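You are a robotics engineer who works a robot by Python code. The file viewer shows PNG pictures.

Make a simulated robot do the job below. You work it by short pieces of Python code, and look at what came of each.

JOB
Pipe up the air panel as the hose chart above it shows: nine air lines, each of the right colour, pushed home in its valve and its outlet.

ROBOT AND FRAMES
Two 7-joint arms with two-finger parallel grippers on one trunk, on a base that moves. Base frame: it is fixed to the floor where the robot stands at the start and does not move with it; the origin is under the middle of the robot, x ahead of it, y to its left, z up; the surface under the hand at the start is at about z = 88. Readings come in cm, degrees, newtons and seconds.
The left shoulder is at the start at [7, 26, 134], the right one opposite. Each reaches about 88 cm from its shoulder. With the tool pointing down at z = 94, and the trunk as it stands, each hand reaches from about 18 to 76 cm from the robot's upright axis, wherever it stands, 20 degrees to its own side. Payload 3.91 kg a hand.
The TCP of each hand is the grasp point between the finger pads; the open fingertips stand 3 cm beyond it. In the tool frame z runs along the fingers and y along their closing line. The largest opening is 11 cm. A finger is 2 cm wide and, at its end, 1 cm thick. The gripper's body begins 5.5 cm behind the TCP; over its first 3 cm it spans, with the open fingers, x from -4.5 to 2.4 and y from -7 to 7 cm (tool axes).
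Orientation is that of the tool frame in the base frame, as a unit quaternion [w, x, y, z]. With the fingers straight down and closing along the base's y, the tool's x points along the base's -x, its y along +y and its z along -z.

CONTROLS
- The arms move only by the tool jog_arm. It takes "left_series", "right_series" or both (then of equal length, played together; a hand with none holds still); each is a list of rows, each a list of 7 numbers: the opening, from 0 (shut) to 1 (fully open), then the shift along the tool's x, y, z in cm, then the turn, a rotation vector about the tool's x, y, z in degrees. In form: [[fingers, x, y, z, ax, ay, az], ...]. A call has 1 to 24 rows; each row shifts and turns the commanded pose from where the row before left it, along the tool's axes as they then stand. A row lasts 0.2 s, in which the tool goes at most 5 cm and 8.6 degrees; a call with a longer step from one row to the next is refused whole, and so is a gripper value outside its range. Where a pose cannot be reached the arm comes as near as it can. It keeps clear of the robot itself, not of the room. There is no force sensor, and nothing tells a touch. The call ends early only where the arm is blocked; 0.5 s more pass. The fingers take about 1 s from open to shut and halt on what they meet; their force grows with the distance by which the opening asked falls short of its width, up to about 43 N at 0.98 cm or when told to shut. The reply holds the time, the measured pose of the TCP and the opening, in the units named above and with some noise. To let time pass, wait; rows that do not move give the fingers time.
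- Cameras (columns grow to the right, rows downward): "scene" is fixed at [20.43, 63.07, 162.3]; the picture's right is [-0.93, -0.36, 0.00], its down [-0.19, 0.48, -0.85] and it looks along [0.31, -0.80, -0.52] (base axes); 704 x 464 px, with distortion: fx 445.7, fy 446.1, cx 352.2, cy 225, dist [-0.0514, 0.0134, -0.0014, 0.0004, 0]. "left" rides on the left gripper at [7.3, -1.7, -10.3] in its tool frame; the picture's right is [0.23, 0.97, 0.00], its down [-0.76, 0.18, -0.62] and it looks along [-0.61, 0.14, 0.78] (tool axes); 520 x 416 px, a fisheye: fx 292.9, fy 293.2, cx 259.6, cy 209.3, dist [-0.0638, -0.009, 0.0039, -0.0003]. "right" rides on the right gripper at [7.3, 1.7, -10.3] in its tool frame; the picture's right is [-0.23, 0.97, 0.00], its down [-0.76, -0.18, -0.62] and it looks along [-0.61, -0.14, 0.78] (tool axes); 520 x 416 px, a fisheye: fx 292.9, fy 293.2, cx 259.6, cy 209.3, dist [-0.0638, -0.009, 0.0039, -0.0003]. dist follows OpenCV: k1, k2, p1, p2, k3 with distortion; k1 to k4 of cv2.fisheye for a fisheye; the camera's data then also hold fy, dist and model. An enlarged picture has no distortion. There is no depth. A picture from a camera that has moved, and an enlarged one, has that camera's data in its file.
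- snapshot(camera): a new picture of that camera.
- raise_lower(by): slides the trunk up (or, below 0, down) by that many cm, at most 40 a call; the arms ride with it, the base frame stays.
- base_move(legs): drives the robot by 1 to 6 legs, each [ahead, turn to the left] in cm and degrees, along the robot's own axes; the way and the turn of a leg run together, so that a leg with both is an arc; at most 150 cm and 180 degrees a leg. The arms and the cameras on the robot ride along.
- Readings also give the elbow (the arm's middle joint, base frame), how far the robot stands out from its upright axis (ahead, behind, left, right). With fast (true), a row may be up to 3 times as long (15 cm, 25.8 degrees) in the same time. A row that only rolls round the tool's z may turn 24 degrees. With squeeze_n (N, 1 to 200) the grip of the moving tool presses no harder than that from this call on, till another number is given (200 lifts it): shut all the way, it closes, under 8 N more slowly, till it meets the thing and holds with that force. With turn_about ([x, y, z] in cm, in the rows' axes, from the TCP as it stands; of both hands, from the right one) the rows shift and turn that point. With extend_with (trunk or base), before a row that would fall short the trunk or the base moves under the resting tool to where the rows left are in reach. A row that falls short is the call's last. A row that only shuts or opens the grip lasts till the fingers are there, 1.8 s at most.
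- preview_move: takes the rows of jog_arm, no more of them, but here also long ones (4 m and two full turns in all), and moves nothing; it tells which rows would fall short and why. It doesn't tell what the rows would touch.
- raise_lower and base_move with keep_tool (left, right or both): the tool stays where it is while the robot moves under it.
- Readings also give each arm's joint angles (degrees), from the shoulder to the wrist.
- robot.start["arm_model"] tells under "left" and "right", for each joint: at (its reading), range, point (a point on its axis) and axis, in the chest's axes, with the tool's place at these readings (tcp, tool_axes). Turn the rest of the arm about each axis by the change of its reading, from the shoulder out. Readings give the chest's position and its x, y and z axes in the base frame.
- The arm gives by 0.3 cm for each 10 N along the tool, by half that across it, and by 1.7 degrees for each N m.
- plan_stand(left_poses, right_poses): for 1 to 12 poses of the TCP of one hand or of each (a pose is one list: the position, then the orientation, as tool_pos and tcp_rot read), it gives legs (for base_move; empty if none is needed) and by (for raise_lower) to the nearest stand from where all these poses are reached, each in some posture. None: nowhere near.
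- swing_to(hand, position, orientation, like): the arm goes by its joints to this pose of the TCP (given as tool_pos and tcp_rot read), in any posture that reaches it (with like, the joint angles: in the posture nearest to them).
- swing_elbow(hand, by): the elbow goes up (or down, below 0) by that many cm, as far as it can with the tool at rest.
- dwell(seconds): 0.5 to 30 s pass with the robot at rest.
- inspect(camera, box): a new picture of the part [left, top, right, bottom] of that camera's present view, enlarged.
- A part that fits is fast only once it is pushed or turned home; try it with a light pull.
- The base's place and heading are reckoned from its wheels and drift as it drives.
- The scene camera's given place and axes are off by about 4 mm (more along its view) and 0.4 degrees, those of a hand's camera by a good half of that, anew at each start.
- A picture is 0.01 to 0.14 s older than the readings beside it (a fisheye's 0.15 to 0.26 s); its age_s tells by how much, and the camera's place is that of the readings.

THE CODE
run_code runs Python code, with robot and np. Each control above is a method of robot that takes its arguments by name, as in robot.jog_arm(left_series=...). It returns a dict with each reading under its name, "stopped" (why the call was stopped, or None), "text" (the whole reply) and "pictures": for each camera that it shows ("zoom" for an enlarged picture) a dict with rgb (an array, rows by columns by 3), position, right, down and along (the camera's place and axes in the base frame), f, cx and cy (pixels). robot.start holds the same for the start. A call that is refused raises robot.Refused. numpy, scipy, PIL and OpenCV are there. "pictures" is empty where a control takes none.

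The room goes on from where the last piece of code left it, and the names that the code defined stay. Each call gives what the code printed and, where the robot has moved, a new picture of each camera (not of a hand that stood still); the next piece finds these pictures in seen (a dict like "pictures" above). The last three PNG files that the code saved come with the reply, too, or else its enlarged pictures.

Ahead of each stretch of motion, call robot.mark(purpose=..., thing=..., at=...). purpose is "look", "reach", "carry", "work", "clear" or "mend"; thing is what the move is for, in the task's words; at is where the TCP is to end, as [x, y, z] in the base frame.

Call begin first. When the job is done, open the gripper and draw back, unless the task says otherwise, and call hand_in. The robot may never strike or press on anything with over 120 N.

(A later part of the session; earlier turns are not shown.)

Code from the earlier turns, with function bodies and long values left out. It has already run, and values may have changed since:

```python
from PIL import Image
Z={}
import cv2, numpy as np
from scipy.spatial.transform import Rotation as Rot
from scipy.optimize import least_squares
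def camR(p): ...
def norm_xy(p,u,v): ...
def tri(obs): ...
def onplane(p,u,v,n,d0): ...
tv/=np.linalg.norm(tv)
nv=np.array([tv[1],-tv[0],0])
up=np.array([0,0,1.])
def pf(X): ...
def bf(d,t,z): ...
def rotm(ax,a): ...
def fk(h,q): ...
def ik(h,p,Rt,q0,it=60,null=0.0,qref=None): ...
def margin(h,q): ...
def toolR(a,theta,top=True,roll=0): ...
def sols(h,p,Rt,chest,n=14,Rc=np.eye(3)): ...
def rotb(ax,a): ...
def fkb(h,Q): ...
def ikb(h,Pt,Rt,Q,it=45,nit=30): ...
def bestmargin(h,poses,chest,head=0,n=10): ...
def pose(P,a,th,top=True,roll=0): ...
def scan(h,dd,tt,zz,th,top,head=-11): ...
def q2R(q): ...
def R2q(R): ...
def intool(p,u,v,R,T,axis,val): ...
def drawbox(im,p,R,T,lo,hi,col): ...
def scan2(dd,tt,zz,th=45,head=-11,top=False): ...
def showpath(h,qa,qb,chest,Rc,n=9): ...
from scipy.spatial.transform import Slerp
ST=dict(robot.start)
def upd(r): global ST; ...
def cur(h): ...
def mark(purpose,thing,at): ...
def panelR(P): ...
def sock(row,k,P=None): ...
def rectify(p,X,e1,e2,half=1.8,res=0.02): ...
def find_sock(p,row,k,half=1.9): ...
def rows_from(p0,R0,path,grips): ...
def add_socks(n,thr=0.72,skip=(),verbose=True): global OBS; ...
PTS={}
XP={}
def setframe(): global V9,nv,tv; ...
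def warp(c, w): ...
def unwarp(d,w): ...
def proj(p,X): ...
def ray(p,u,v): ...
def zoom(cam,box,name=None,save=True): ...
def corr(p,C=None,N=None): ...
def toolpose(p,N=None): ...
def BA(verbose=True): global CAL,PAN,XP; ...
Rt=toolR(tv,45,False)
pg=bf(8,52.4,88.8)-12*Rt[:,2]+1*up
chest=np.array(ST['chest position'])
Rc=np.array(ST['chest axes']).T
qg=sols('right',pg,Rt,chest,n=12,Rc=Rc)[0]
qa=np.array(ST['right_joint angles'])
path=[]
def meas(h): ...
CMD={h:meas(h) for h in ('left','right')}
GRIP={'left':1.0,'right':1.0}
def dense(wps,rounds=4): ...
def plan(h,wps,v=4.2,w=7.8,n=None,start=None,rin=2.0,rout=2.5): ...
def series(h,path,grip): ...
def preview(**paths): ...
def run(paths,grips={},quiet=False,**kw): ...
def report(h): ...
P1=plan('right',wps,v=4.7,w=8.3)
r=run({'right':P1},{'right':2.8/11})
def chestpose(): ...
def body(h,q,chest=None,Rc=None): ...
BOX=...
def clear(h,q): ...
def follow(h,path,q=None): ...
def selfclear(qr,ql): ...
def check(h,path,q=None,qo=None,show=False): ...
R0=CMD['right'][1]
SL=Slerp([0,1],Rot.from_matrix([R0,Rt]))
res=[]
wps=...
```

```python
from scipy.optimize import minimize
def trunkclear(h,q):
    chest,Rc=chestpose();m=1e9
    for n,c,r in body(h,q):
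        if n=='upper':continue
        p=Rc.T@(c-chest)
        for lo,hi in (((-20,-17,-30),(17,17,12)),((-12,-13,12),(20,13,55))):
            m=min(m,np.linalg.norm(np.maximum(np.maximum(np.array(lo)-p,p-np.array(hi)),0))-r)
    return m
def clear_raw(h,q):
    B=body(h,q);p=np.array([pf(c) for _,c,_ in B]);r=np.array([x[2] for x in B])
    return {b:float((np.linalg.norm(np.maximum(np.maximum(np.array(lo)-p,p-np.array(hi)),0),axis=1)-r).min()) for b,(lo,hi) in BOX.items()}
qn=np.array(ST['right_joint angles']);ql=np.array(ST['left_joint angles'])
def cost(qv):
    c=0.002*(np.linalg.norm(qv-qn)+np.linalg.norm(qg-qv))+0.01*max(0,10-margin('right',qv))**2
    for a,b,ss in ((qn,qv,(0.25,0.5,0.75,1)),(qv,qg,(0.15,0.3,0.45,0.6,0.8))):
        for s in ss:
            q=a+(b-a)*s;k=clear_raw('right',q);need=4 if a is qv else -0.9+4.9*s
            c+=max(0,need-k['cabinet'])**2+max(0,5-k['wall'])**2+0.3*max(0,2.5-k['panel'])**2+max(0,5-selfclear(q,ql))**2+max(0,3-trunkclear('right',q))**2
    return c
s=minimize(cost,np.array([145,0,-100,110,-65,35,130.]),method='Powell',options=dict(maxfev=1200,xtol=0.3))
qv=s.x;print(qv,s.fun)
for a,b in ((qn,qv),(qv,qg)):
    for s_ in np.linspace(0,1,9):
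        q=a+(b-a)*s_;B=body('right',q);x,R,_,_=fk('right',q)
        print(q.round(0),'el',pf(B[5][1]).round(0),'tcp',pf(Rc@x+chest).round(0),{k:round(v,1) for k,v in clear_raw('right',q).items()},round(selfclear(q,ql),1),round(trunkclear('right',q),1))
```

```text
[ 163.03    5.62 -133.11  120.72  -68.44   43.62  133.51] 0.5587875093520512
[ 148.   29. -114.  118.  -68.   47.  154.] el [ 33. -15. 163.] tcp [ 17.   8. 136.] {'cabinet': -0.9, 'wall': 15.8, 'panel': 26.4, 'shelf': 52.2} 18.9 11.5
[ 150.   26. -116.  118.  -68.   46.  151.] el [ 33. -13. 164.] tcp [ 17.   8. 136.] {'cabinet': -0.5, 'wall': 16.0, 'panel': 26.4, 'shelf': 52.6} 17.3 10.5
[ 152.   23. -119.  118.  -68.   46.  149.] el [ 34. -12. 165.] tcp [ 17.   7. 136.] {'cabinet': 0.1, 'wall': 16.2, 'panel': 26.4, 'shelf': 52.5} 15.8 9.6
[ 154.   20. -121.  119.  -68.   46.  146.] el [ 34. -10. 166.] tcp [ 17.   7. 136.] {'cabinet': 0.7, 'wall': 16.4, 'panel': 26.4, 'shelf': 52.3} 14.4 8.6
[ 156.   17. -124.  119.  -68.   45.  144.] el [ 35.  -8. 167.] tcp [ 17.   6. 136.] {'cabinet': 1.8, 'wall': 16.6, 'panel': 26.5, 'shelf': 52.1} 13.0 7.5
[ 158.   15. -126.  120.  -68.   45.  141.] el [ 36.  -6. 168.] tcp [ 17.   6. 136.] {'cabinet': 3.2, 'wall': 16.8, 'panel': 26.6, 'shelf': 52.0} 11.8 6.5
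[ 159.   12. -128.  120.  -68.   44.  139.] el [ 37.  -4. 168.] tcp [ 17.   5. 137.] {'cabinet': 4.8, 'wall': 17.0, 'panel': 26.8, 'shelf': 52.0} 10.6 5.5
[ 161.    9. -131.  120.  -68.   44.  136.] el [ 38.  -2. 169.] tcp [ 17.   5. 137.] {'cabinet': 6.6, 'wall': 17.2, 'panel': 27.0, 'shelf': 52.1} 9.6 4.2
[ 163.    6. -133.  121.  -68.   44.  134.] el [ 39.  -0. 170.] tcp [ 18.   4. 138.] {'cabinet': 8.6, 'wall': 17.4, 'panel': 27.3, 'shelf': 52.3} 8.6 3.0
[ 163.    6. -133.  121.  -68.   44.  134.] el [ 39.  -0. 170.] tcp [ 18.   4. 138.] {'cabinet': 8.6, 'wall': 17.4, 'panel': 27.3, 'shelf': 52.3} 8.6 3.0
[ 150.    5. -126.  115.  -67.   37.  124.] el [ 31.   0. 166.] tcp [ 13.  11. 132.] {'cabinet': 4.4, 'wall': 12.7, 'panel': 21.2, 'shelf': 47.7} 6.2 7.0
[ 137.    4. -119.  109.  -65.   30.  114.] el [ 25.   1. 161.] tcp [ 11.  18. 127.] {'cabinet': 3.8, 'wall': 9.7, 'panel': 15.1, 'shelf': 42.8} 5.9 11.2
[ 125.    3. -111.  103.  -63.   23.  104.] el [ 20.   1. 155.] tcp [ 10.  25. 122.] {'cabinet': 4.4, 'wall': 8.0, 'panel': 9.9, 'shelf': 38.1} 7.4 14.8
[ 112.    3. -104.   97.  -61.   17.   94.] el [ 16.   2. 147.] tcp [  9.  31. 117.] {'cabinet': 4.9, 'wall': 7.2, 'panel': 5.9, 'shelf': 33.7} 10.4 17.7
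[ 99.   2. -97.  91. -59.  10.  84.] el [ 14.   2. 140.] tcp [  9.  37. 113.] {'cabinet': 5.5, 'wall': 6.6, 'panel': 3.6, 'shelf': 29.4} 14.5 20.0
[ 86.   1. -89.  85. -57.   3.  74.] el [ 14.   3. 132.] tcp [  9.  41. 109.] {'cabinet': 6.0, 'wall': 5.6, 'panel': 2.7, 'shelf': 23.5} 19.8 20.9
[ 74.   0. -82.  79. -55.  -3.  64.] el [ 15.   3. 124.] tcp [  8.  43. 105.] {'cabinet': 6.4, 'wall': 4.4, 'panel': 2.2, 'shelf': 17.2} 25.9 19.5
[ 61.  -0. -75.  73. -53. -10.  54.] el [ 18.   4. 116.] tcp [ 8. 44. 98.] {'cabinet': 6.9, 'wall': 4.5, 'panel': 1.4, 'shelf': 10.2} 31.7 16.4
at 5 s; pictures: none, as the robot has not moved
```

```python
mark('mend','right elbow away from the cabinet',CMD['right'][0])
r=upd(robot.swing_elbow(hand='right',by=6.0));CMD['right']=meas('right');GRIP['right']=2.8/11
report('right')
qn=np.array(ST['right_joint angles'])
pg=bf(12,52.4,88.8)-12*Rt[:,2]+1*up
qg,e=ik('right',Rc.T@(pg-chest),Rc.T@Rt,qg);print(qg,e)
for s_ in np.linspace(0,1,11):
    q=qn+(qg-qn)*s_;B=body('right',q);x,R,_,_=fk('right',q)
    print(q.round(0),'el',pf(B[5][1]).round(0),'tcp',pf(Rc@x+chest).round(0),{k:round(v,1) for k,v in clear_raw('right',q).items()},round(selfclear(q,ql),1),round(trunkclear('right',q),1))
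```

```text
right t 6.7 tip [ 17.3    7.92 133.25] err d,t,z [0. 0. 0.] rot [0. 0. 0.] w 2.77 q [163.6, 19.7, -141.1, 119.0, -37.5, 50.5, 159.0] elbow [ 39. -10. 168.] chest z 133.96
[ 58.04   1.57 -74.84  83.04 -53.45 -16.23  58.7 ] 9.038088500368659e-06
[ 164.   20. -141.  119.  -38.   50.  159.] el [ 39. -10. 168.] tcp [ 17.   8. 136.] {'cabinet': 4.6, 'wall': 15.9, 'panel': 26.5, 'shelf': 52.9} 19.3 10.8
[ 153.   18. -134.  115.  -39.   44.  149.] el [ 33.  -8. 166.] tcp [ 14.  12. 133.] {'cabinet': -0.1, 'wall': 12.9, 'panel': 21.3, 'shelf': 49.2} 16.7 12.6
[ 142.   16. -128.  112.  -41.   37.  139.] el [ 28.  -7. 162.] tcp [ 12.  16. 129.] {'cabinet': -3.7, 'wall': 10.0, 'panel': 16.3, 'shelf': 45.1} 15.2 14.5
[ 132.   14. -121.  108.  -42.   30.  129.] el [ 23.  -6. 158.] tcp [ 10.  21. 125.] {'cabinet': -2.7, 'wall': 8.0, 'panel': 11.6, 'shelf': 40.9} 14.4 16.8
[ 121.   12. -115.  105.  -44.   24.  119.] el [ 19.  -4. 152.] tcp [  9.  26. 121.] {'cabinet': -1.5, 'wall': 6.8, 'panel': 7.5, 'shelf': 36.7} 14.6 18.8
[ 111.   11. -108.  101.  -45.   17.  109.] el [ 16.  -3. 147.] tcp [  9.  31. 117.] {'cabinet': -0.2, 'wall': 6.3, 'panel': 4.5, 'shelf': 32.8} 15.8 20.5
[ 100.    9. -101.   97.  -47.   10.   99.] el [ 14.  -2. 140.] tcp [  9.  35. 114.] {'cabinet': 1.1, 'wall': 6.3, 'panel': 3.3, 'shelf': 28.4} 17.9 21.9
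[ 90.   7. -95.  94. -49.   4.  89.] el [ 14.  -1. 134.] tcp [  9.  38. 110.] {'cabinet': 2.3, 'wall': 6.7, 'panel': 3.6, 'shelf': 23.8} 20.6 22.1
[ 79.   5. -88.  90. -50.  -3.  79.] el [ 14.   1. 127.] tcp [ 10.  41. 107.] {'cabinet': 3.5, 'wall': 6.5, 'panel': 4.2, 'shelf': 19.3} 23.8 21.1
[ 69.   3. -81.  87. -52. -10.  69.] el [ 16.   2. 121.] tcp [ 11.  43. 103.] {'cabinet': 4.7, 'wall': 6.8, 'panel': 4.0, 'shelf': 14.8} 27.6 19.1
[ 58.   2. -75.  83. -53. -16.  59.] el [ 19.   3. 115.] tcp [12. 44. 98.] {'cabinet': 5.9, 'wall': 7.7, 'panel': 4.6, 'shelf': 10.1} 31.7 15.9
at 7 s; pictures: scene
```

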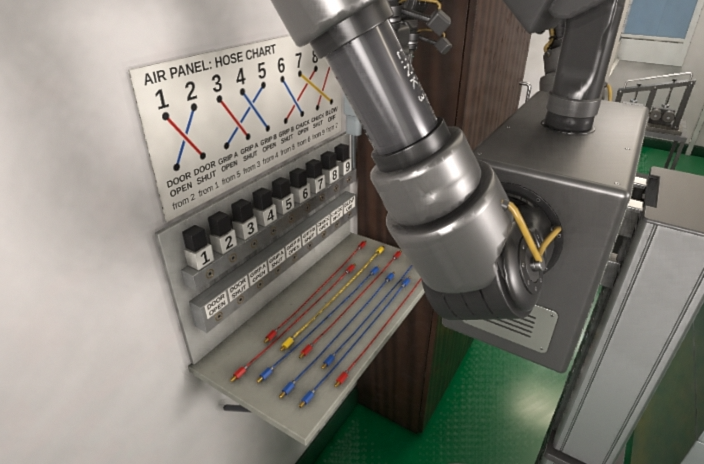

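```python
def cost(qv):
    c=0.01*(np.linalg.norm(qv-qn)+np.linalg.norm(qg-qv))+0.01*max(0,10-margin('right',qv))**2
    for a,b,ss in ((qn,qv,(0.2,0.4,0.6,0.8,1)),(qv,qg,(0.15,0.3,0.45,0.6,0.8))):
        for s in ss:
            q=a+(b-a)*s;k=clear_raw('right',q)
            c+=max(0,4-k['cabinet'])**2+max(0,5-k['wall'])**2+max(0,3.5-k['panel'])**2+max(0,5-selfclear(q,ql))**2+max(0,4-trunkclear('right',q))**2
    return c
s=minimize(cost,np.array([148,4,-130,114,-42,38,140.]),method='Powell',options=dict(maxfev=1000,xtol=0.3))
qv=s.x;print(qv,s.fun)
for a,b in ((qn,qv),(qv,qg)):
    for s_ in np.linspace(0,1,9):
        q=a+(b-a)*s_;B=body('right',q);x,R,_,_=fk('right',q)
        print(q.round(0),'el',pf(B[5][1]).round(0),'tcp',pf(Rc@x+chest).round(0),{k:round(v,1) for k,v in clear_raw('right',q).items()},round(selfclear(q,ql),1),round(trunkclear('right',q),1))
```

```text
[ 153.25    4.49 -130.12  113.21  -40.07   39.74  143.12] 1.8267815025057648
[ 164.   20. -141.  119.  -38.   50.  159.] el [ 39. -10. 168.] tcp [ 17.   8. 136.] {'cabinet': 4.6, 'wall': 15.9, 'panel': 26.5, 'shelf': 52.9} 19.3 10.8
[ 162.   18. -140.  118.  -38.   49.  157.] el [ 38.  -8. 168.] tcp [ 17.   9. 136.] {'cabinet': 4.9, 'wall': 15.4, 'panel': 25.9, 'shelf': 52.6} 17.8 10.2
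[ 161.   16. -138.  118.  -38.   48.  155.] el [ 38.  -7. 168.] tcp [ 16.  10. 135.] {'cabinet': 4.4, 'wall': 15.0, 'panel': 25.2, 'shelf': 52.3} 16.3 9.7
[ 160.   14. -137.  117.  -38.   46.  153.] el [ 37.  -6. 168.] tcp [ 16.  11. 135.] {'cabinet': 4.1, 'wall': 14.7, 'panel': 24.6, 'shelf': 51.7} 14.9 9.0
[ 158.   12. -136.  116.  -39.   45.  151.] el [ 36.  -5. 168.] tcp [ 15.  13. 134.] {'cabinet': 3.9, 'wall': 14.4, 'panel': 23.9, 'shelf': 51.1} 13.4 8.4
[ 157.   10. -134.  115.  -39.   44.  149.] el [ 35.  -3. 168.] tcp [ 15.  14. 134.] {'cabinet': 4.0, 'wall': 13.9, 'panel': 23.2, 'shelf': 50.4} 11.9 7.9
[ 156.    8. -133.  115.  -39.   42.  147.] el [ 34.  -2. 168.] tcp [ 14.  15. 133.] {'cabinet': 4.3, 'wall': 13.5, 'panel': 22.5, 'shelf': 49.7} 10.3 7.5
[ 155.    6. -131.  114.  -40.   41.  145.] el [ 34.  -1. 167.] tcp [ 14.  17. 133.] {'cabinet': 4.8, 'wall': 13.2, 'panel': 21.8, 'shelf': 49.0} 8.8 7.0
[ 153.    4. -130.  113.  -40.   40.  143.] el [ 33.   1. 167.] tcp [ 14.  18. 132.] {'cabinet': 5.5, 'wall': 13.0, 'panel': 21.1, 'shelf': 48.2} 7.3 6.6
[ 153.    4. -130.  113.  -40.   40.  143.] el [ 33.   1. 167.] tcp [ 14.  18. 132.] {'cabinet': 5.5, 'wall': 13.0, 'panel': 21.1, 'shelf': 48.2} 7.3 6.6
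[ 141.    4. -123.  109.  -42.   33.  133.] el [ 27.   1. 163.] tcp [ 12.  24. 127.] {'cabinet': 3.9, 'wall': 10.8, 'panel': 15.9, 'shelf': 43.8} 6.8 10.1
[ 129.    4. -116.  106.  -43.   26.  122.] el [ 22.   1. 157.] tcp [ 12.  29. 123.] {'cabinet': 4.3, 'wall': 9.7, 'panel': 11.5, 'shelf': 39.6} 7.5 13.7
[ 118.    3. -109.  102.  -45.   19.  111.] el [ 18.   2. 151.] tcp [ 12.  34. 119.] {'cabinet': 4.6, 'wall': 9.1, 'panel': 8.3, 'shelf': 35.4} 9.6 16.7
[ 106.    3. -102.   98.  -47.   12.  101.] el [ 15.   2. 144.] tcp [ 12.  38. 116.] {'cabinet': 4.9, 'wall': 8.8, 'panel': 6.2, 'shelf': 31.0} 12.7 19.0
[ 94.   3. -96.  94. -48.   5.  90.] el [ 14.   2. 136.] tcp [ 12.  41. 112.] {'cabinet': 5.2, 'wall': 8.5, 'panel': 5.5, 'shelf': 26.2} 16.5 21.2
[ 82.   2. -89.  91. -50.  -2.  80.] el [ 14.   2. 129.] tcp [ 11.  43. 109.] {'cabinet': 5.4, 'wall': 7.6, 'panel': 5.3, 'shelf': 21.2} 21.0 20.8
[ 70.   2. -82.  87. -52.  -9.  69.] el [ 16.   3. 121.] tcp [ 11.  44. 104.] {'cabinet': 5.7, 'wall': 7.2, 'panel': 4.6, 'shelf': 15.9} 26.1 19.0
[ 58.   2. -75.  83. -53. -16.  59.] el [ 19.   3. 115.] tcp [12. 44. 98.] {'cabinet': 5.9, 'wall': 7.7, 'panel': 4.6, 'shelf': 10.1} 31.7 15.9
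at 7 s; pictures: none, as the robot has not moved
```

```python
def swing(h,q):
    chest,Rc=chestpose();x,R,_,_=fk(h,q);p=Rc@x+chest;R=Rc@R
    U,_,Vt=np.linalg.svd(R);R=U@Vt
    r=upd(robot.swing_to(hand=h,position=[float(v) for v in p],orientation=R2q(R),like=[float(v) for v in q]))
    CMD[h]=(p,R) if not r.get('stopped') else meas(h);report(h);return r
mark('reach','red air line for valve 1 to DOOR SHUT, left plug',pg)
r=swing('right',qv)
qn=np.array(ST['right_joint angles'])
m=[clear_raw('right',qn+(qg-qn)*s_) for s_ in np.linspace(0,1,11)]
mc=min(k['cabinet'] for k in m);mp=min(k['panel'] for k in m);print(mc,mp)
if mc>2.5 and mp>3 and not r.get('stopped'):
    r=swing('right',qg)
```

```text
right t 7.8 tip [ 13.56  18.34 128.89] err d,t,z [ 0.14 -0.02 -0.  ] rot [-0.33  0.13 -0.23] w 2.77 q [151.7, 5.3, -127.6, 112.7, -43.4, 39.8, 142.1] elbow [ 32.  -0. 166.] chest z 134.0
3.2004897063929265 4.313760302468527
right t 11.6 tip [11.92 45.94 96.17] err d,t,z [-0.08  0.06 -0.09] rot [ 0.01  0.13 -0.04] w 2.77 q [59.1, 1.9, -76.5, 83.7, -52.4, -15.7, 59.9] elbow [ 19.   3. 115.] chest z 133.88
at 12 s; pictures: scene, right
```

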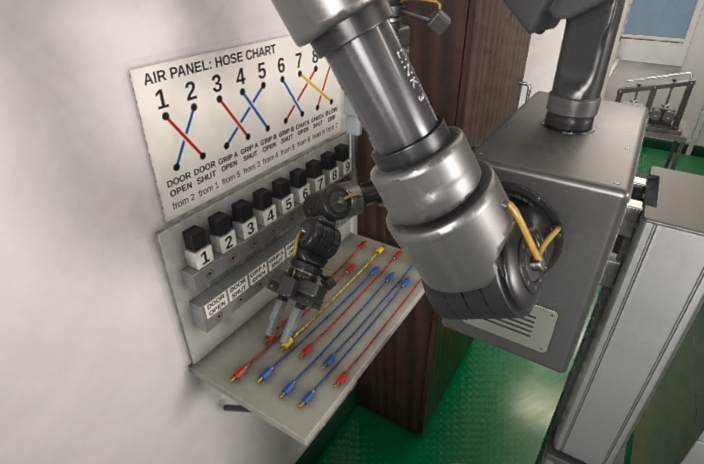

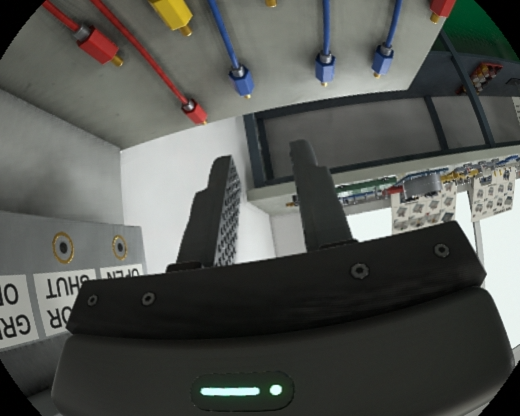

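```python
zoom('right',[30,210,150,280],'r10',False);add_socks('r10')
zoom('right',[60,5,140,85],'r13',False)
zoom('right',[160,50,280,140],'r11')
zoom('right',[195,125,335,235],'r12')
zoom('scene',[240,170,400,360],'s7')
```

```text
r10 O1 0.97 (+0.06,-0.04) | O2 0.94 (+0.00,-0.03)
at 12 s; pictures: r11.png, r12.png, s7.png
```

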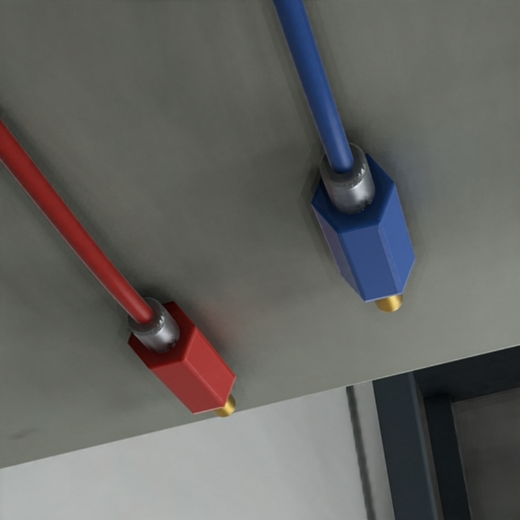

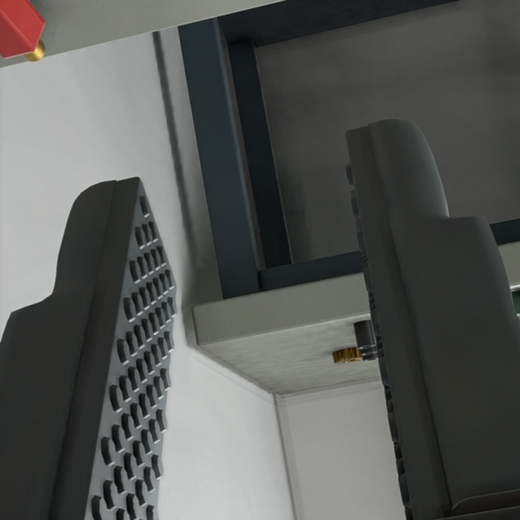

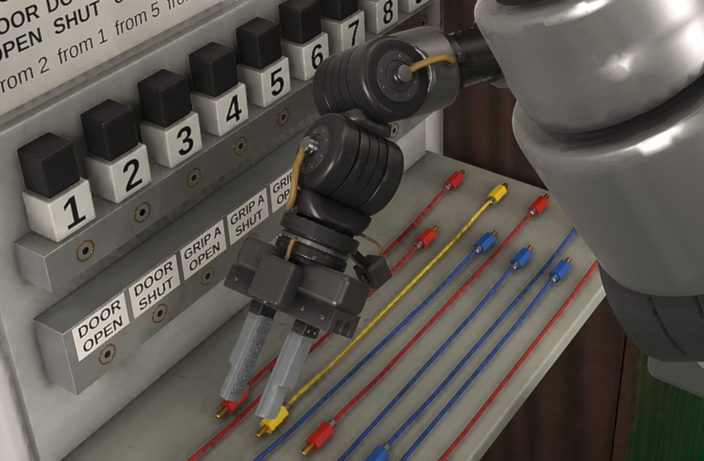

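```python
DIM=np.array([0.8,2.4,0.42,0.8,0.27,1.2])  # hex radius, hex length, ferrule r, ferrule l, nipple r, nipple l
def plugR(a,roll=0,u=None):
    a=np.array(a,float)/np.linalg.norm(a);u=up if u is None else u;y=np.cross(u,a);y/=np.linalg.norm(y);R=np.c_[a,y,np.cross(a,y)]
    return R@rotm([1,0,0],np.radians(roll))
def plug_samples(c,D):
    # c: camera in the plug frame. returns list of specs: (kind,params)
    S=[];ang=np.radians(np.arange(6)*60);fa=ang+np.pi/6
    vis=(c[1]*np.cos(fa)+c[2]*np.sin(fa))>D[0]*0.866+0.3
    for i in range(6):
        if vis[i] or vis[i-1]:
            for s in np.linspace(-.42,.42,9):S.append(('long',i,s,(not(vis[i] and vis[i-1]))))
        for e in(-1,1):
            ev=c[0]*e>D[1]/2
            if vis[i] or ev:
                for s in np.linspace(.2,.8,4):S.append(('end',i,s,e,not(vis[i] and ev)))
    ph=np.arctan2(c[2],c[1])
    for sg in(-1,1):
        for s in np.linspace(.15,.85,4):S.append(('fer',ph+sg*np.pi/2,s));S.append(('nip',ph+sg*np.pi/2,s))
    for a in np.linspace(-1,1,5):S.append(('tip',ph+a+(np.pi if c[0]>2 else 0)))
    return S
def plug_pts(S,D):
    P=[];T=[];L=D[1]/2
    for s in S:
        k=s[0]
        if k=='long':a=s[1]*np.pi/3;P.append([s[2]*D[1],D[0]*np.cos(a),D[0]*np.sin(a)]);T.append([1,0,0])
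        elif k=='end':
            a=s[1]*np.pi/3;b=a+np.pi/3;A=D[0]*np.array([0,np.cos(a),np.sin(a)]);B=D[0]*np.array([0,np.cos(b),np.sin(b)]);P.append(A+(B-A)*s[2]+[s[3]*L,0,0]);T.append((B-A)/D[0])
        elif k=='fer':P.append([-L-s[2]*D[3],D[2]*np.cos(s[1]),D[2]*np.sin(s[1])]);T.append([1,0,0])
        elif k=='nip':P.append([L+s[2]*(D[5]-.1),D[4]*np.cos(s[1]),D[4]*np.sin(s[1])]);T.append([1,0,0])
        else:P.append([L+D[5]-.03,.9*D[4]*np.cos(s[1]),.9*D[4]*np.sin(s[1])]);T.append([0,-np.sin(s[1]),np.cos(s[1])])
    return np.array(P),np.array(T,float)
def plug_occl(P,c,S,D):
    d=c-P;d/=np.linalg.norm(d,axis=1)[:,None];X=P[:,None]+d[:,None]*np.arange(0.05,7,0.06)[None,:,None]
    r=np.hypot(X[...,1],X[...,2]);L=D[1]/2;k=np.array([s[0] for s in S])
    hexin=(np.abs(X[...,0])<L+.03)&(r<D[0]*1.0);fer=(X[...,0]<-L)&(X[...,0]>-L-D[3]-.05)&(r<D[2]+.07);tube=(X[...,0]<-L-D[3])&(r<0.36);nip=(X[...,0]>L)&(X[...,0]<L+D[5])&(r<D[4]+.06)
    ish=(k=='long')|(k=='end')
    return (hexin.any(1)&~ish)|(fer.any(1)&(k!='fer'))|tube.any(1)|(nip.any(1)&ish)
def finger_occl(Pw,cw,T,R,w):
    P=(Pw-T)@R;c=(cw-T)@R;d=c-P;d/=np.linalg.norm(d,axis=1)[:,None];X=P[:,None]+d[:,None]*np.arange(0.0,11,0.08)[None,:,None]
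    y=np.abs(X[...,1]);return ((np.abs(X[...,0])<1.08)&(y>w/2-0.08)&(y<w/2+np.where(X[...,2]>0.3,1.08,1.6))&(X[...,2]<3.08)).any(1)
def fit_plug(pics,X0,R0,sig=(.3,.3,.3,15,5,5),fitdim=False,search=(0.35,0.2,0.1,0.06,0.05),hand=None,draw=None,mask=None,Xp=None,Rp=None):
    Q=[corr(p) for p in pics];X=np.array(X0,float);R=R0.copy();D=DIM.copy();sig=np.array(sig,float)
    Xp=X.copy() if Xp is None else Xp;Rp=R.copy() if Rp is None else Rp
    F=[cv2.GaussianBlur(np.sqrt(p['rgb'].astype(np.float32)+4),(0,0),1.0) for p in pics]
    for sr in search:
        M=[]
        for j,(q,f) in enumerate(zip(Q,F)):
            c=(q['position']-X)@R;S=plug_samples(c,D);P,T=plug_pts(S,D);ok=~plug_occl(P,c,S,D)
            if hand is not None: ok&=~finger_occl(P@R.T+X,q['position'],*hand)
            uv=proj(q,P@R.T+X);tt=proj(q,(P+0.02*T)@R.T+X)-uv;ppc=np.linalg.norm(np.diff(proj(q,[X,X+0.1*np.cross((X-q['position'])/np.linalg.norm(X-q['position']),q['down'])]),axis=0))*10
            tt/=np.linalg.norm(tt,axis=1)[:,None];nn=np.c_[-tt[:,1],tt[:,0]]
            H,W=f.shape[:2];ok&=(uv[:,0]>4)&(uv[:,0]<W-5)&(uv[:,1]>4)&(uv[:,1]<H-5)
            if mask is not None: ok&=mask(j,uv)
            m=max(2.5,sr*ppc);g=np.arange(-np.ceil(m)-1,np.ceil(m)+1.01,0.5)
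            pr=0
            for o in(-1.5,0,1.5):
                xy=(uv[:,None]+nn[:,None]*g[None,:,None]+tt[:,None]*o).astype(np.float32);pr=pr+cv2.remap(f,xy[...,0],xy[...,1],cv2.INTER_LINEAR)/3
            G=pr[:,2:]-pr[:,:-2];Gm=G.mean(2,keepdims=True);G=np.sqrt(((G-Gm)**2).sum(2)*3+Gm[...,0]**2);gg=g[1:-1]
            sc=G*np.exp(-0.5*(gg/m)**2);i=sc.argmax(1);ok&=(i>0)&(i<len(gg)-1);i=np.clip(i,1,len(gg)-2);ar=np.arange(len(i))
            a,b,cc=G[ar,i-1],G[ar,i],G[ar,i+1];off=gg[i]+0.5*np.clip(0.5*(a-cc)/np.minimum(a-2*b+cc,-1e-6),-1,1)
            ok&=b>0.12
            wt=np.clip(b/0.6,0.3,1)*np.array([0.4 if s[0] in('tip','fer') else 1 for s in S])
            M.append((q,[s for s,o in zip(S,ok) if o],(uv+nn*off[:,None])[ok],nn[ok],wt[ok]/np.hypot(0.6,sr*ppc*0.15),ppc))
        def res(x,raw=False):
            Xn=Xp+Rp@x[:3];Rn=Rp@Rot.from_rotvec(np.radians(x[3:6])).as_matrix();Dn=DIM+x[6:] if fitdim else DIM;out=[]
            for q,S,uv,nn,wt,ppc in M:
                if not S:continue
                e=((proj(q,plug_pts(S,Dn)[0]@Rn.T+Xn)-uv)*nn).sum(1);out.append(e/ppc if raw else e*wt)
            if raw:return np.concatenate(out)
            e=np.concatenate(out);e=np.sign(e)*np.sqrt(4*np.log1p(e**2/4))
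            return np.concatenate([e,x[:6]/sig]+([x[6:]/0.1] if fitdim else []))
        x0=np.r_[(X-Xp)@Rp,np.degrees(Rot.from_matrix(Rp.T@R).as_rotvec()),(D-DIM) if fitdim else []]
        s=least_squares(res,x0,x_scale='jac',max_nfev=12);x=s.x
        X=Xp+Rp@x[:3];R=Rp@Rot.from_rotvec(np.radians(x[3:6])).as_matrix()
        if fitdim:D=DIM+x[6:]
    e=res(x,True);sd=np.sqrt(np.diag(np.linalg.inv(s.jac.T@s.jac)))
    info=dict(n=len(e),med=round(float(np.median(np.abs(e))),3),inl=int((np.abs(e)<0.025).sum()),sd=sd[:6].round(2).tolist(),D=D)
    if draw:
        ims=[]
        for q,S,uv,nn,wt,ppc in M:
            cu=proj(q,X)[0];hs=2.7*ppc;k=460/(2*hs);A=np.array([[k,0,230-k*cu[0]],[0,k,230-k*cu[1]]])
            im=cv2.warpAffine(q['rgb'],A,(460,460),flags=cv2.INTER_CUBIC);im=(255*(im/255.)**0.75).astype(np.uint8)
            if S:
                for u in proj(q,plug_pts(S,D)[0]@R.T+X): cv2.circle(im,tuple(np.round((A@np.r_[u,1])*8).astype(int)),12,(0,255,0),-1,cv2.LINE_AA,3)
            ims.append(im)
        info['im']=np.hstack(ims)
        if isinstance(draw,str):Image.fromarray(info['im']).save(draw)
    return X,R,info
def desc(X,R):
    a=R[:,0];y=np.cross(up,a);y/=np.linalg.norm(y)
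    return f'{pf(X)} yaw(from +t toward the panel) {np.degrees(np.arctan2(a@nv,a@tv)):.1f} pitch {np.degrees(np.arcsin(a[2])):.1f} roll {(np.degrees(np.arctan2(R[:,1]@np.cross(a,y),R[:,1]@y))+30)%60-30:.1f}'
X,R,i1=fit_plug([Z['r11'],Z['s3'],Z['l5']],XP['L6'],plugR(tv),fitdim=True,draw=True);print(desc(X,R),{k:v for k,v in i1.items() if k!='im'})
X,R,i2=fit_plug([Z['r11'],Z['s3'],Z['l5']],XP['L8'],plugR(tv),fitdim=True,draw=True);print(desc(X,R),{k:v for k,v in i2.items() if k!='im'})
X,R,i3=fit_plug([Z['r13'],Z['s3'],Z['l5']],XP['L9'],plugR(tv),fitdim=True,draw=True);print(desc(X,R),{k:v for k,v in i3.items() if k!='im'})
Image.fromarray(np.vstack([i1['im'],i2['im'],i3['im']])).save('a.png')
q=corr(Z['r12']);T,R=toolpose(Z['r12'])
for uv in [(140,178),(346,131)]: print(intool(q,*uv,R,T,0,1.0),intool(q,*uv,R,T,2,3.0))
print(intool(q,175,282,R,T,0,-1.0),intool(q,175,282,R,T,2,3.0),intool(q,175,282,R,T,1,-1.45))
```

```text
[11.17 49.48 88.59] yaw(from +t toward the panel) 1.2 pitch -4.0 roll -3.9 {'n': 215, 'med': 0.031, 'inl': 88, 'sd': [0.01, 0.0, 0.01, 0.49, 0.27, 0.15], 'D': array([0.77, 2.4 , 0.4 , 0.8 , 0.27, 1.23])}
[ 6.45 52.28 88.65] yaw(from +t toward the panel) -1.2 pitch -2.0 roll -2.6 {'n': 232, 'med': 0.032, 'inl': 86, 'sd': [0.01, 0.0, 0.01, 0.48, 0.27, 0.2], 'D': array([0.76, 2.41, 0.4 , 0.8 , 0.26, 1.26])}
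[ 4.92 40.56 88.75] yaw(from +t toward the panel) -2.3 pitch -0.5 roll -2.0 {'n': 253, 'med': 0.034, 'inl': 100, 'sd': [0.01, 0.01, 0.01, 0.32, 0.3, 0.23], 'D': array([0.72, 2.41, 0.38, 0.8 , 0.26, 1.27])}
[ 1.   -1.23  2.42] [ 0.72 -1.37  3.  ]
[1.   1.63 2.49] [0.75 1.63 3.  ]
[-1.   -1.31  2.81] [-1.12 -1.36  3.  ] [-1.38 -1.45  3.41]
at 12 s; pictures: a.png
```

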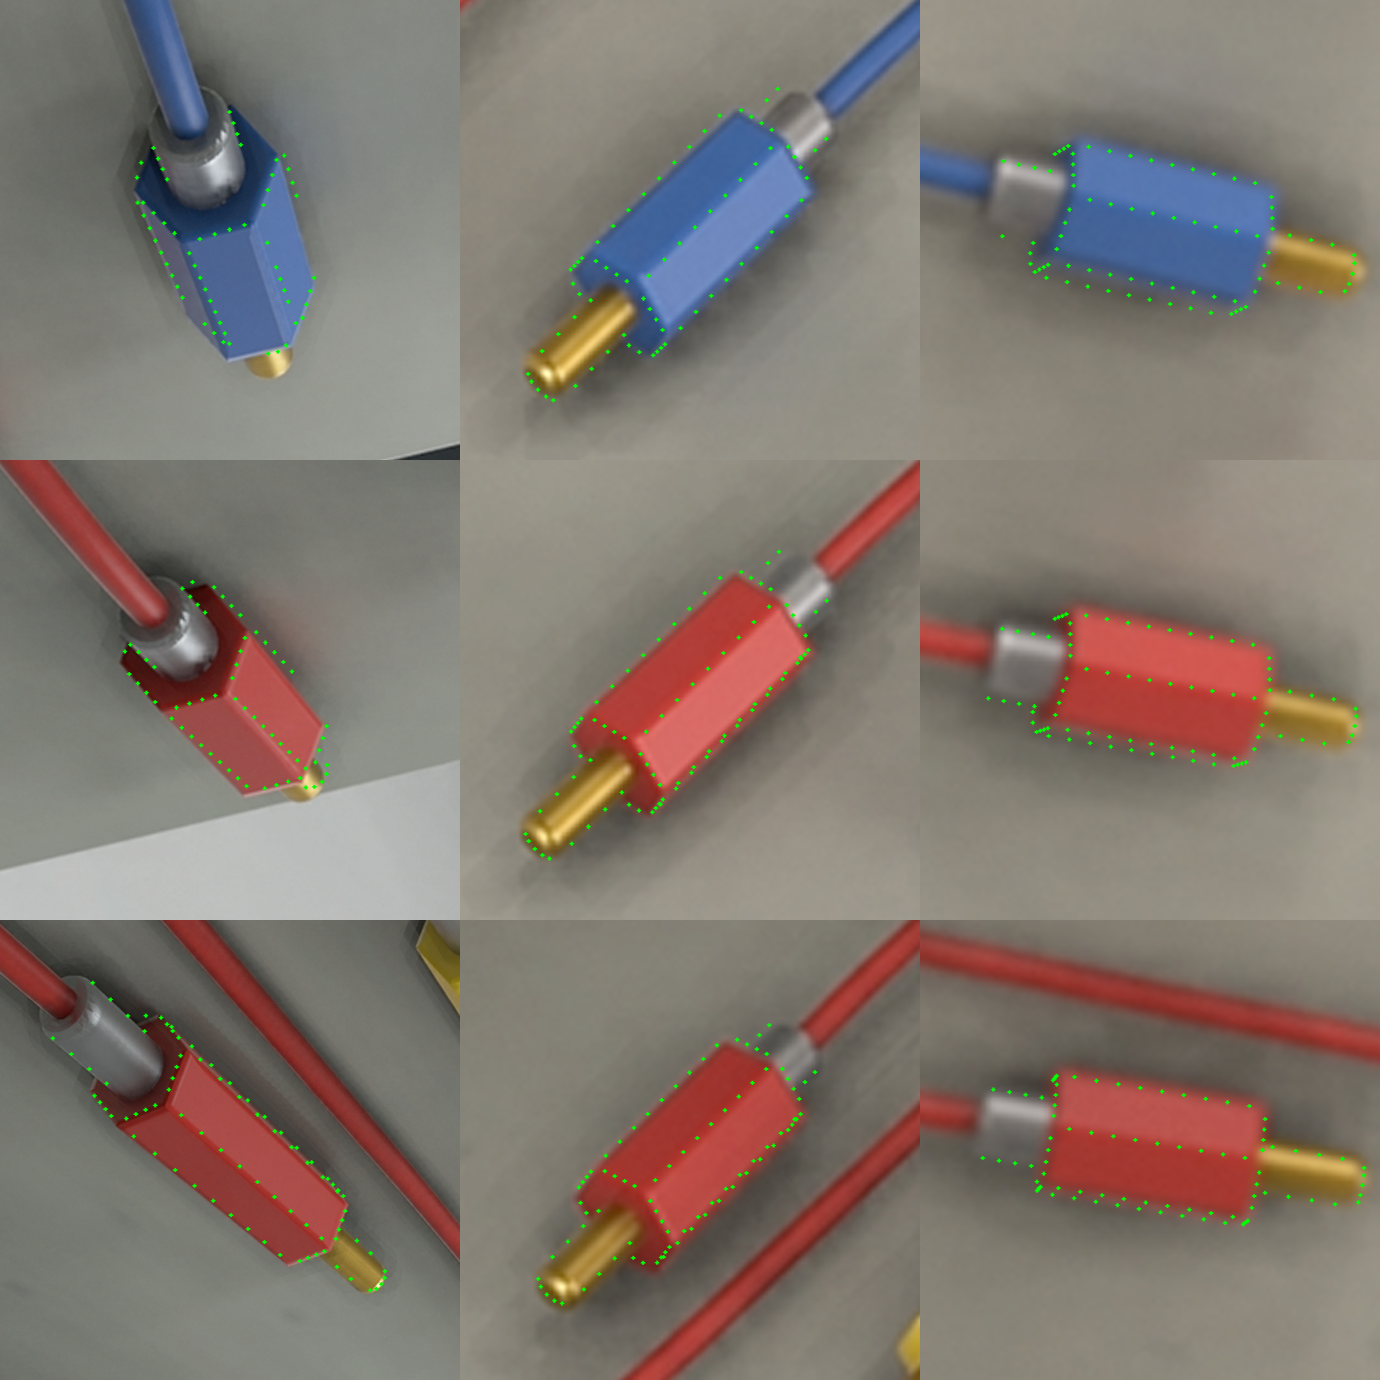

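```python
AX={k:(tv if k[0]=='L' else -tv) for k in XP}
def obs_plug(n,k,fitdim=False,draw=None,sig=(.3,.3,.01,1,.5,3),put=True):
    p=Z[n];q=corr(p);H,W=p['rgb'].shape[:2]
    if (XP[k]-q['position'])@q['along']<3:return None
    uv=proj(q,[XP[k]+s*AX[k] for s in(-1.3,2.3)])
    if (uv<8).any() or (uv[:,0]>W-8).any() or (uv[:,1]>H-8).any():return None
    X,R,i=fit_plug([p],XP[k],plugR(AX[k]),sig=sig,fitdim=fitdim,draw=draw)
    if put and i['inl']>0.55*i['n'] and i['n']>35:
        PTS[k]=[o for o in PTS[k] if o[0]!=n]+[(n,tuple(proj(q,X)[0]))]
    return X,R,i
DIM=np.array([0.75,2.4,0.39,0.8,0.26,1.25])
Ds=[]
for n,k in [('r11','L6'),('r11','L8'),('r13','L9'),('s3','L6'),('s3','L8'),('s3','L1'),('l5','L1'),('l5','L4')]:
    X,R,i=obs_plug(n,k,True,put=False);print(n,k,desc(X,R),i['n'],i['inl'],i['D'].round(3).tolist());Ds.append(i['D'])
DIM=np.median(Ds,0);print(DIM.tolist())
for k in XP:
    out=[]
    for n in ['r1','r2','s3','s4','l5','l6','r7','r8','r11','r13']:
        if (n,k) in [('r2','L9'),('r11','L9')]:continue
        o=obs_plug(n,k)
        if o:out.append(f"{n}:{o[2]['inl']}/{o[2]['n']}")
    print(k,out)
TOBS=[('r12',np.array([0.93,-1.5,3.0]),(140,178),0.06),('r12',np.array([0.93,1.5,3.0]),(346,131),0.06),('r12',np.array([-0.93,-1.5,3.0]),(175,282),0.06)]
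BA()
for k in XP: print(k,pf(XP[k]),end=' ')
```

```text
r11 L6 [11.16 49.3  88.82] yaw(from +t toward the panel) 1.9 pitch -0.4 roll 1.5 79 69 [0.737, 2.323, 0.395, 0.8, 0.296, 1.263]
r11 L8 [ 6.48 52.06 88.82] yaw(from +t toward the panel) -0.1 pitch -0.3 roll -0.3 66 66 [0.733, 2.308, 0.399, 0.8, 0.295, 1.265]
r13 L9 [ 4.92 40.53 88.81] yaw(from +t toward the panel) -2.1 pitch 0.3 roll -3.7 82 73 [0.725, 2.376, 0.394, 0.8, 0.273, 1.261]
s3 L6 [11.39 49.63 88.82] yaw(from +t toward the panel) 2.1 pitch -0.5 roll -1.5 85 70 [0.751, 2.402, 0.228, 0.8, 0.259, 1.236]
s3 L8 [ 6.64 52.41 88.82] yaw(from +t toward the panel) 0.3 pitch -0.4 roll -2.3 85 72 [0.752, 2.385, 0.224, 0.8, 0.249, 1.259]
s3 L1 [25.17 42.06 88.78] yaw(from +t toward the panel) 0.2 pitch -0.3 roll 0.6 85 58 [0.746, 2.375, 0.228, 0.8, 0.265, 1.238]
l5 L1 [25.12 41.9  88.78] yaw(from +t toward the panel) -0.5 pitch 0.5 roll 2.0 88 53 [0.745, 2.413, 0.326, 0.8, 0.271, 1.26]
l5 L4 [17.51 49.78 88.8 ] yaw(from +t toward the panel) -0.2 pitch 0.4 roll 2.1 86 50 [0.742, 2.429, 0.327, 0.8, 0.269, 1.234]
[0.743532589954133, 2.3804248571031437, 0.32660505469356405, 0.8000045961925453, 0.26967435986508115, 1.259616475665852]
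R1 ['r1:44/86', 's4:54/80', 'l6:29/86', 'r8:64/88']
L1 ['r2:20/86', 's3:52/85', 'l5:44/88', 'r7:25/86']
R2 ['r1:55/88', 's4:67/84', 'l6:33/86', 'r8:51/89']
L2 ['r2:29/84', 's3:69/85', 'l5:38/86', 'r7:45/84']
R3 ['r1:36/88', 's4:61/79', 'l6:37/85', 'r8:59/88']
L3 ['r2:13/85', 's3:62/85', 'l5:46/88', 'r7:32/86']
R4 ['r1:41/87', 's4:65/83', 'l6:33/86', 'r8:56/90']
L4 ['r2:27/83', 's3:71/85', 'l5:38/86', 'r7:35/84']
R5 ['r1:30/88', 's4:64/80', 'l6:36/86', 'r8:47/88']
L5 ['r2:20/83', 's3:69/85', 'l5:36/88', 'r7:22/85']
R6 ['r1:37/87', 's4:59/84', 'l6:31/86', 'r8:38/89']
L6 ['r2:36/86', 's3:65/85', 'l5:20/86', 'r7:42/83', 'r11:57/75']
R7 ['r1:31/88', 's4:48/80', 'l6:37/86', 'r8:34/87']
L7 ['r2:24/86', 's3:67/85', 'l5:37/88', 'r7:23/80']
R8 ['r1:43/86', 's4:54/84', 'l6:40/86', 'r8:38/89']
L8 ['r2:29/86', 's3:66/85', 'l5:33/86', 'r7:26/84', 'r11:55/63']
R9 ['r1:39/88', 's4:48/80', 'l6:45/86', 'r8:34/85']
L9 ['s3:69/85', 'l5:43/88', 'r7:29/86', 'r13:63/81']
PAN [ 60.68 -39.37 109.9 ] -11.55 [6.204, 10.984] [-0.04 -0.08] sd [0.1  0.08 0.1 ]
left [ 0.1   0.01 -0.05  0.08 -0.11 -0.   -0.15  0.06  0.05 -0.02]
right [-0.22 -0.06 -0.06 -0.09 -0.25  0.35  0.42  0.18  0.12  0.22]
scene [-0.19  0.49  0.14  0.25  0.3   0.35 -0.07  0.03  0.07 -0.14]
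drift [-0.21  0.05  0.04]
{'l2': 0.004, 'l3': 0.008, 'l4': 0.009, 'l5': 0.023, 'l7': 0.007, 'l8': 0.007, 'r1': 0.016, 'r10': 0.008, 'r11': 0.032, 'r12': 0.015, 'r13': 0.01, 'r2': 0.026, 'r3': 0.008, 'r6': 0.014, 'r8': 0.015, 'r9': 0.004, 's1': 0.005, 's2': 0.008, 's3': 0.019, 's4': 0.015}
nu [[ 0.01  0.07  0.06  0.01 -0.04  0.04]
 [ 0.14 -0.14 -0.12 -0.03  0.08 -0.04]
 [-0.2   0.08  0.06  0.02 -0.03 -0.01]
 [-0.03 -0.06  0.05 -0.05 -0.05 -0.02]
 [-0.05 -0.03  0.03  0.03  0.05 -0.  ]
 [ 0.19 -0.03 -0.05  0.02  0.01 -0.01]
 [-0.05  0.08 -0.02  0.01  0.04  0.05]]
R1 [24.79 -0.65 88.53] L1 [25.12 42.04 88.54] R2 [22.06  6.96 88.53] L2 [22.11 49.72 88.56] R3 [20.22 -3.1  88.53] L3 [20.21 39.64 88.55] R4 [17.45  7.29 88.53] L4 [17.46 49.97 88.54] R5 [14.35 -2.81 88.53] L5 [14.45 39.94 88.55] R6 [12.6   6.92 88.53] L6 [11.29 49.65 88.54] R7 [ 9.02 -2.27 88.53] L7 [ 9.63 40.5  88.57] R8 [ 6.5   9.74 88.54] L8 [ 6.52 52.42 88.54] R9 [ 3.1  -1.98 88.54] L9 [ 4.93 40.66 88.54]
at 12 s; pictures: none, as the robot has not moved
```

```python
DIM=np.array([0.745,2.38,0.395,0.8,0.28,1.26])
def grasp_pose(X,a,theta=45,roll=0,ea=0.15,gap=0.13):
    a=np.array(a,float);Rt=toolR(a,theta,False,roll)
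    E=X+ea*a/np.linalg.norm(a);E[2]=X[2]-0.645+gap+np.cos(np.radians(theta))*1.0+1.9*abs(np.sin(np.radians(roll)))
    if roll: E=E+(Rt[:,1])*((X-E)@Rt[:,1])
    return E-3*Rt[:,2],Rt
def body(h,q,chest=None,Rc=None):
    if chest is None: chest,Rc=chestpose()
    x,R,pts,axs=fk(h,q);W=lambda v:Rc@v+chest
    sh,el,j5,j6,j7=[W(pts[i]) for i in (1,3,4,5,6)];x=W(x);R=Rc@R
    S=[]
    for s in np.linspace(0.3,0.9,5):S.append(('upper',sh+(el-sh)*s,5.5))
    S.append(('elbow',el,7.7))
    for s,r in zip(np.linspace(0.2,1,5),(5.5,5,4,4,4.8)):S.append(('fore',el+(j5-el)*s,r))
    S+=[('wrist',j6,4.6),('wrist',j7,3.5)]
    for y in(-2.9,0,2.9):
        for z in(-7.3,-9):S.append(('hand',x+R@[0,y,z],2.5))
    S.append(('cam',x+R@[8.1,1.5 if h=='right' else -1.5,-11.3],1.9))
    S.append(('box',x+R@[-3,0,-7.8],1.9))
    return S
BOX['shelf']=((-4,-7,86),(27,56.7,87.95));BOX['panel']=((-4,-4,96),(0,53.5,119.5))
G=grasp_pose(XP['L8'],tv)
pre=(G[0]-2.0*G[1][:,2]+0.6*up,G[1])
P=plan('right',[(G[0]-6*G[1][:,2]+1.2*up-0.5*nv,G[1]),pre],v=3)
check('right',P+[G],show=True);print(preview(right=P+[G]))
```

```text
1 [ 59.   1. -77.  81. -52. -14.  59.] el [ 19.   3. 115.] (6.2, 'elbow') (4.8, 'fore') (10.5, 'cam') 32.4 24 0.0
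2 [ 60.  -1. -77.  75. -51. -11.  55.] el [ 18.   5. 116.] (7.6, 'elbow') (3.4, 'fore') (9.7, 'cam') 31.8 22 0.0
3 [ 61.  -4. -78.  67. -49.  -8.  52.] el [ 18.   7. 116.] (9.6, 'elbow') (2.0, 'fore') (8.6, 'cam') 31.0 19 0.0
4 [ 61.  -7. -79.  59. -47.  -5.  48.] el [ 19.   9. 116.] (11.9, 'elbow') (1.4, 'hand') (7.0, 'cam') 30.3 16 0.0
5 [ 60. -10. -80.  53. -46.  -3.  46.] el [ 19.  11. 116.] (13.1, 'upper') (1.2, 'hand') (5.8, 'cam') 29.8 13 0.0
6 [ 60. -11. -81.  51. -45.  -2.  45.] el [ 20.  11. 116.] (13.6, 'upper') (1.1, 'hand') (5.3, 'cam') 29.6 12 0.0
7 [ 59. -15. -83.  43. -43.   1.  42.] el [ 21.  14. 116.] (15.3, 'upper') (1.1, 'hand') (3.3, 'cam') 28.7 8 0.0
every row is in reach
at 12 s; pictures: scene
```

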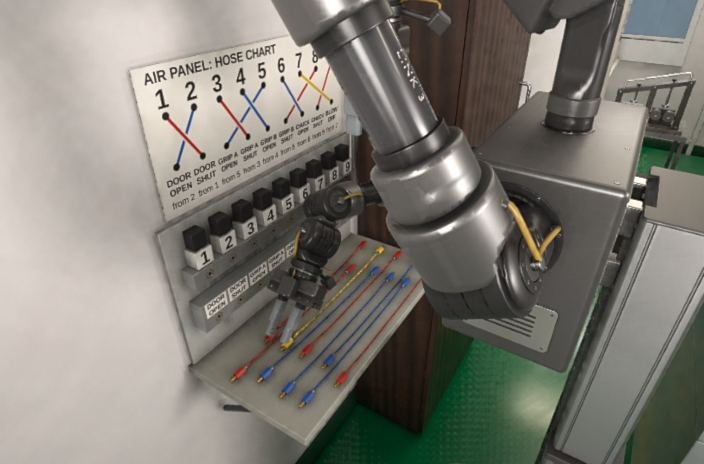

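```python
def zoom_at(cam,X,half=30,name=None,save=False):
    p=robot.snapshot(camera=cam)['pictures'][cam];p['cam']=cam;u,v=proj(corr(p),X)[0];H,W=p['rgb'].shape[:2]
    hw=half*(1.527 if cam=='scene' else 1)
    return zoom(cam,[max(0,u-hw),max(0,v-half),min(W,u+hw),min(H,v+half)],name,save)
mark('reach','red air line for valve 1 to DOOR SHUT, left plug',G[0])
r=run({'right':P})
zoom_at('right',XP['L8'],48,'r14',True)
zoom_at('scene',XP['L8']+up*2,22,'s8',True)
X,R,i=obs_plug('r14','L8',draw='a.png');print(desc(X,R),i['n'],i['inl'])
```

```text
right t 13.2 tip [ 6.46 51.18 90.58] err d,t,z [-0.07  0.02 -0.16] rot [-0.21  0.08 -0.26] w 2.77 q [60.1, -11.4, -80.5, 50.2, -45.5, -2.2, 44.5] elbow [ 20.  11. 116.] chest z 133.88
[ 6.53 51.87 88.5 ] yaw(from +t toward the panel) 0.0 pitch -0.6 roll -0.3 74 63
at 13 s; pictures: scene, right, r14.png, s8.png, a.png
```

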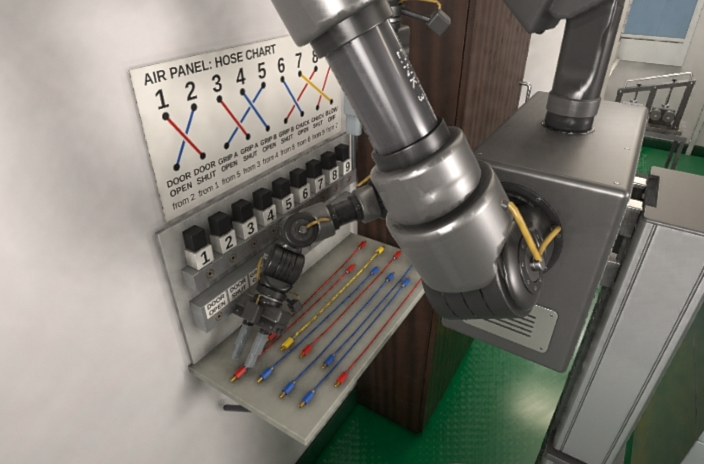

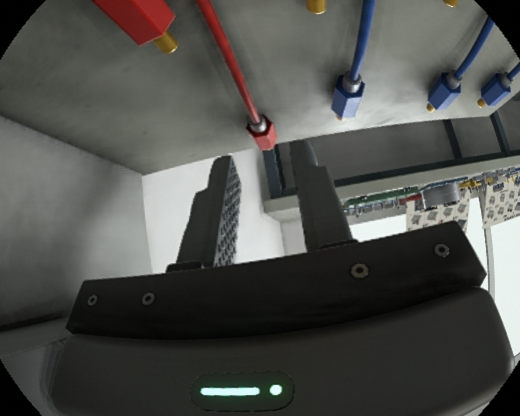

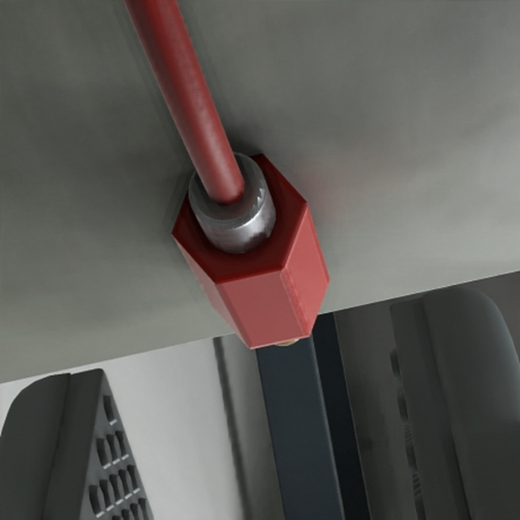

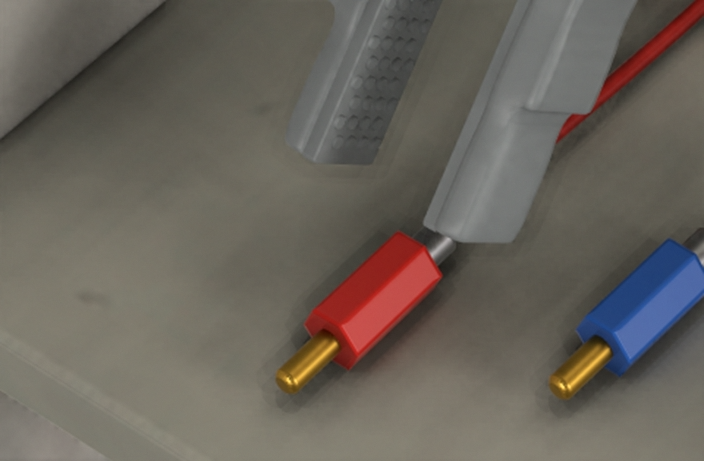

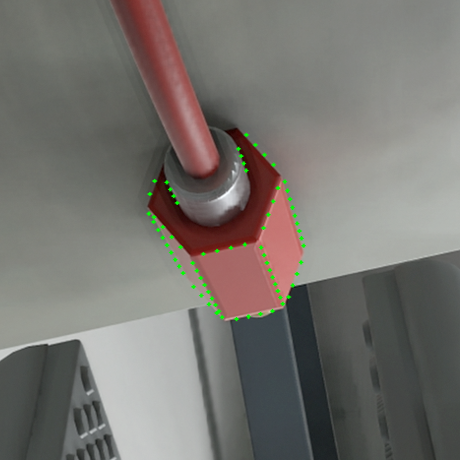

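```python
zoom_at('right',XP['L6'],35,'r15');zoom_at('right',XP['L4'],35,'r16');zoom_at('right',XP['L2'],25,'r17')
for n,k in (('r15','L6'),('r16','L4'),('r17','L2'),('s8','L8'),('r14','L8')):
    o=obs_plug(n,k,sig=(.3,.3,.3,2,1,3));print(n,k,desc(o[0],o[1]),o[2]['n'],o[2]['inl'])
BA()
T,R=toolpose(Z['r14']);print('tip',pf(T+3*R[:,2]),'cmd',pf(CMD['right'][0]+3*CMD['right'][1][:,2]),'L8',pf(XP['L8']))
p=Z['s8'];im=p['rgb'].copy()
drawbox(im,corr(p),R,T,(-.95,1.5,0.5),(.95,2.4,3),(0,255,0));drawbox(im,corr(p),R,T,(-.95,-2.4,0.5),(.95,-1.5,3),(0,255,0))
Image.fromarray(im).save('a.png')
```

```text
r15 L6 [11.21 49.52 88.32] yaw(from +t toward the panel) 1.6 pitch -0.4 roll -2.2 63 52
r16 L4 [17.29 49.78 88.38] yaw(from +t toward the panel) -1.1 pitch -0.5 roll -0.6 78 74
r17 L2 [22.09 49.75 88.27] yaw(from +t toward the panel) -1.0 pitch -0.3 roll -2.1 83 77
s8 L8 [ 6.7  52.54 88.82] yaw(from +t toward the panel) 0.3 pitch -1.4 roll -4.4 87 76
r14 L8 [ 6.5  52.3  88.34] yaw(from +t toward the panel) -0.0 pitch -0.0 roll 0.6 74 63
PAN [ 60.7  -39.39 109.81] -11.56 [6.208, 10.995] [-0.04 -0.08] sd [0.1  0.08 0.09]
left [ 0.11  0.   -0.02  0.1  -0.12  0.01 -0.1   0.06  0.06 -0.02]
right [-0.22 -0.05 -0.05 -0.07 -0.25  0.37  0.49  0.19  0.13  0.2 ]
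scene [-0.22  0.55  0.12  0.25  0.3   0.36 -0.08  0.03  0.06 -0.15]
drift [-0.22  0.05  0.04]
{'l2': 0.004, 'l3': 0.008, 'l4': 0.009, 'l5': 0.024, 'l7': 0.007, 'l8': 0.007, 'r1': 0.016, 'r10': 0.007, 'r11': 0.027, 'r12': 0.015, 'r13': 0.011, 'r14': 0.006, 'r15': 0.014, 'r16': 0.002, 'r17': 0.012, 'r2': 0.026, 'r3': 0.008, 'r6': 0.014, 'r8': 0.014, 'r9': 0.004, 's1': 0.005, 's2': 0.007, 's3': 0.019, 's4': 0.015, 's8': 0.016}
nu [[ 0.02  0.07  0.06  0.01 -0.04  0.04]
 [ 0.14 -0.14 -0.12 -0.03  0.08 -0.04]
 [-0.2   0.08  0.05  0.02 -0.03 -0.01]
 [-0.04 -0.06  0.04 -0.05 -0.05 -0.02]
 [-0.04 -0.04 -0.05  0.02  0.05 -0.01]
 [-0.01  0.01  0.14  0.02  0.    0.  ]
 [ 0.18 -0.03 -0.06  0.02  0.01 -0.01]
 [-0.06  0.09 -0.03  0.01  0.04  0.05]]
tip [ 6.45 51.18 90.63] cmd [ 6.56 51.17 90.74] L8 [ 6.53 52.45 88.43]
at 13 s; pictures: a.png
```

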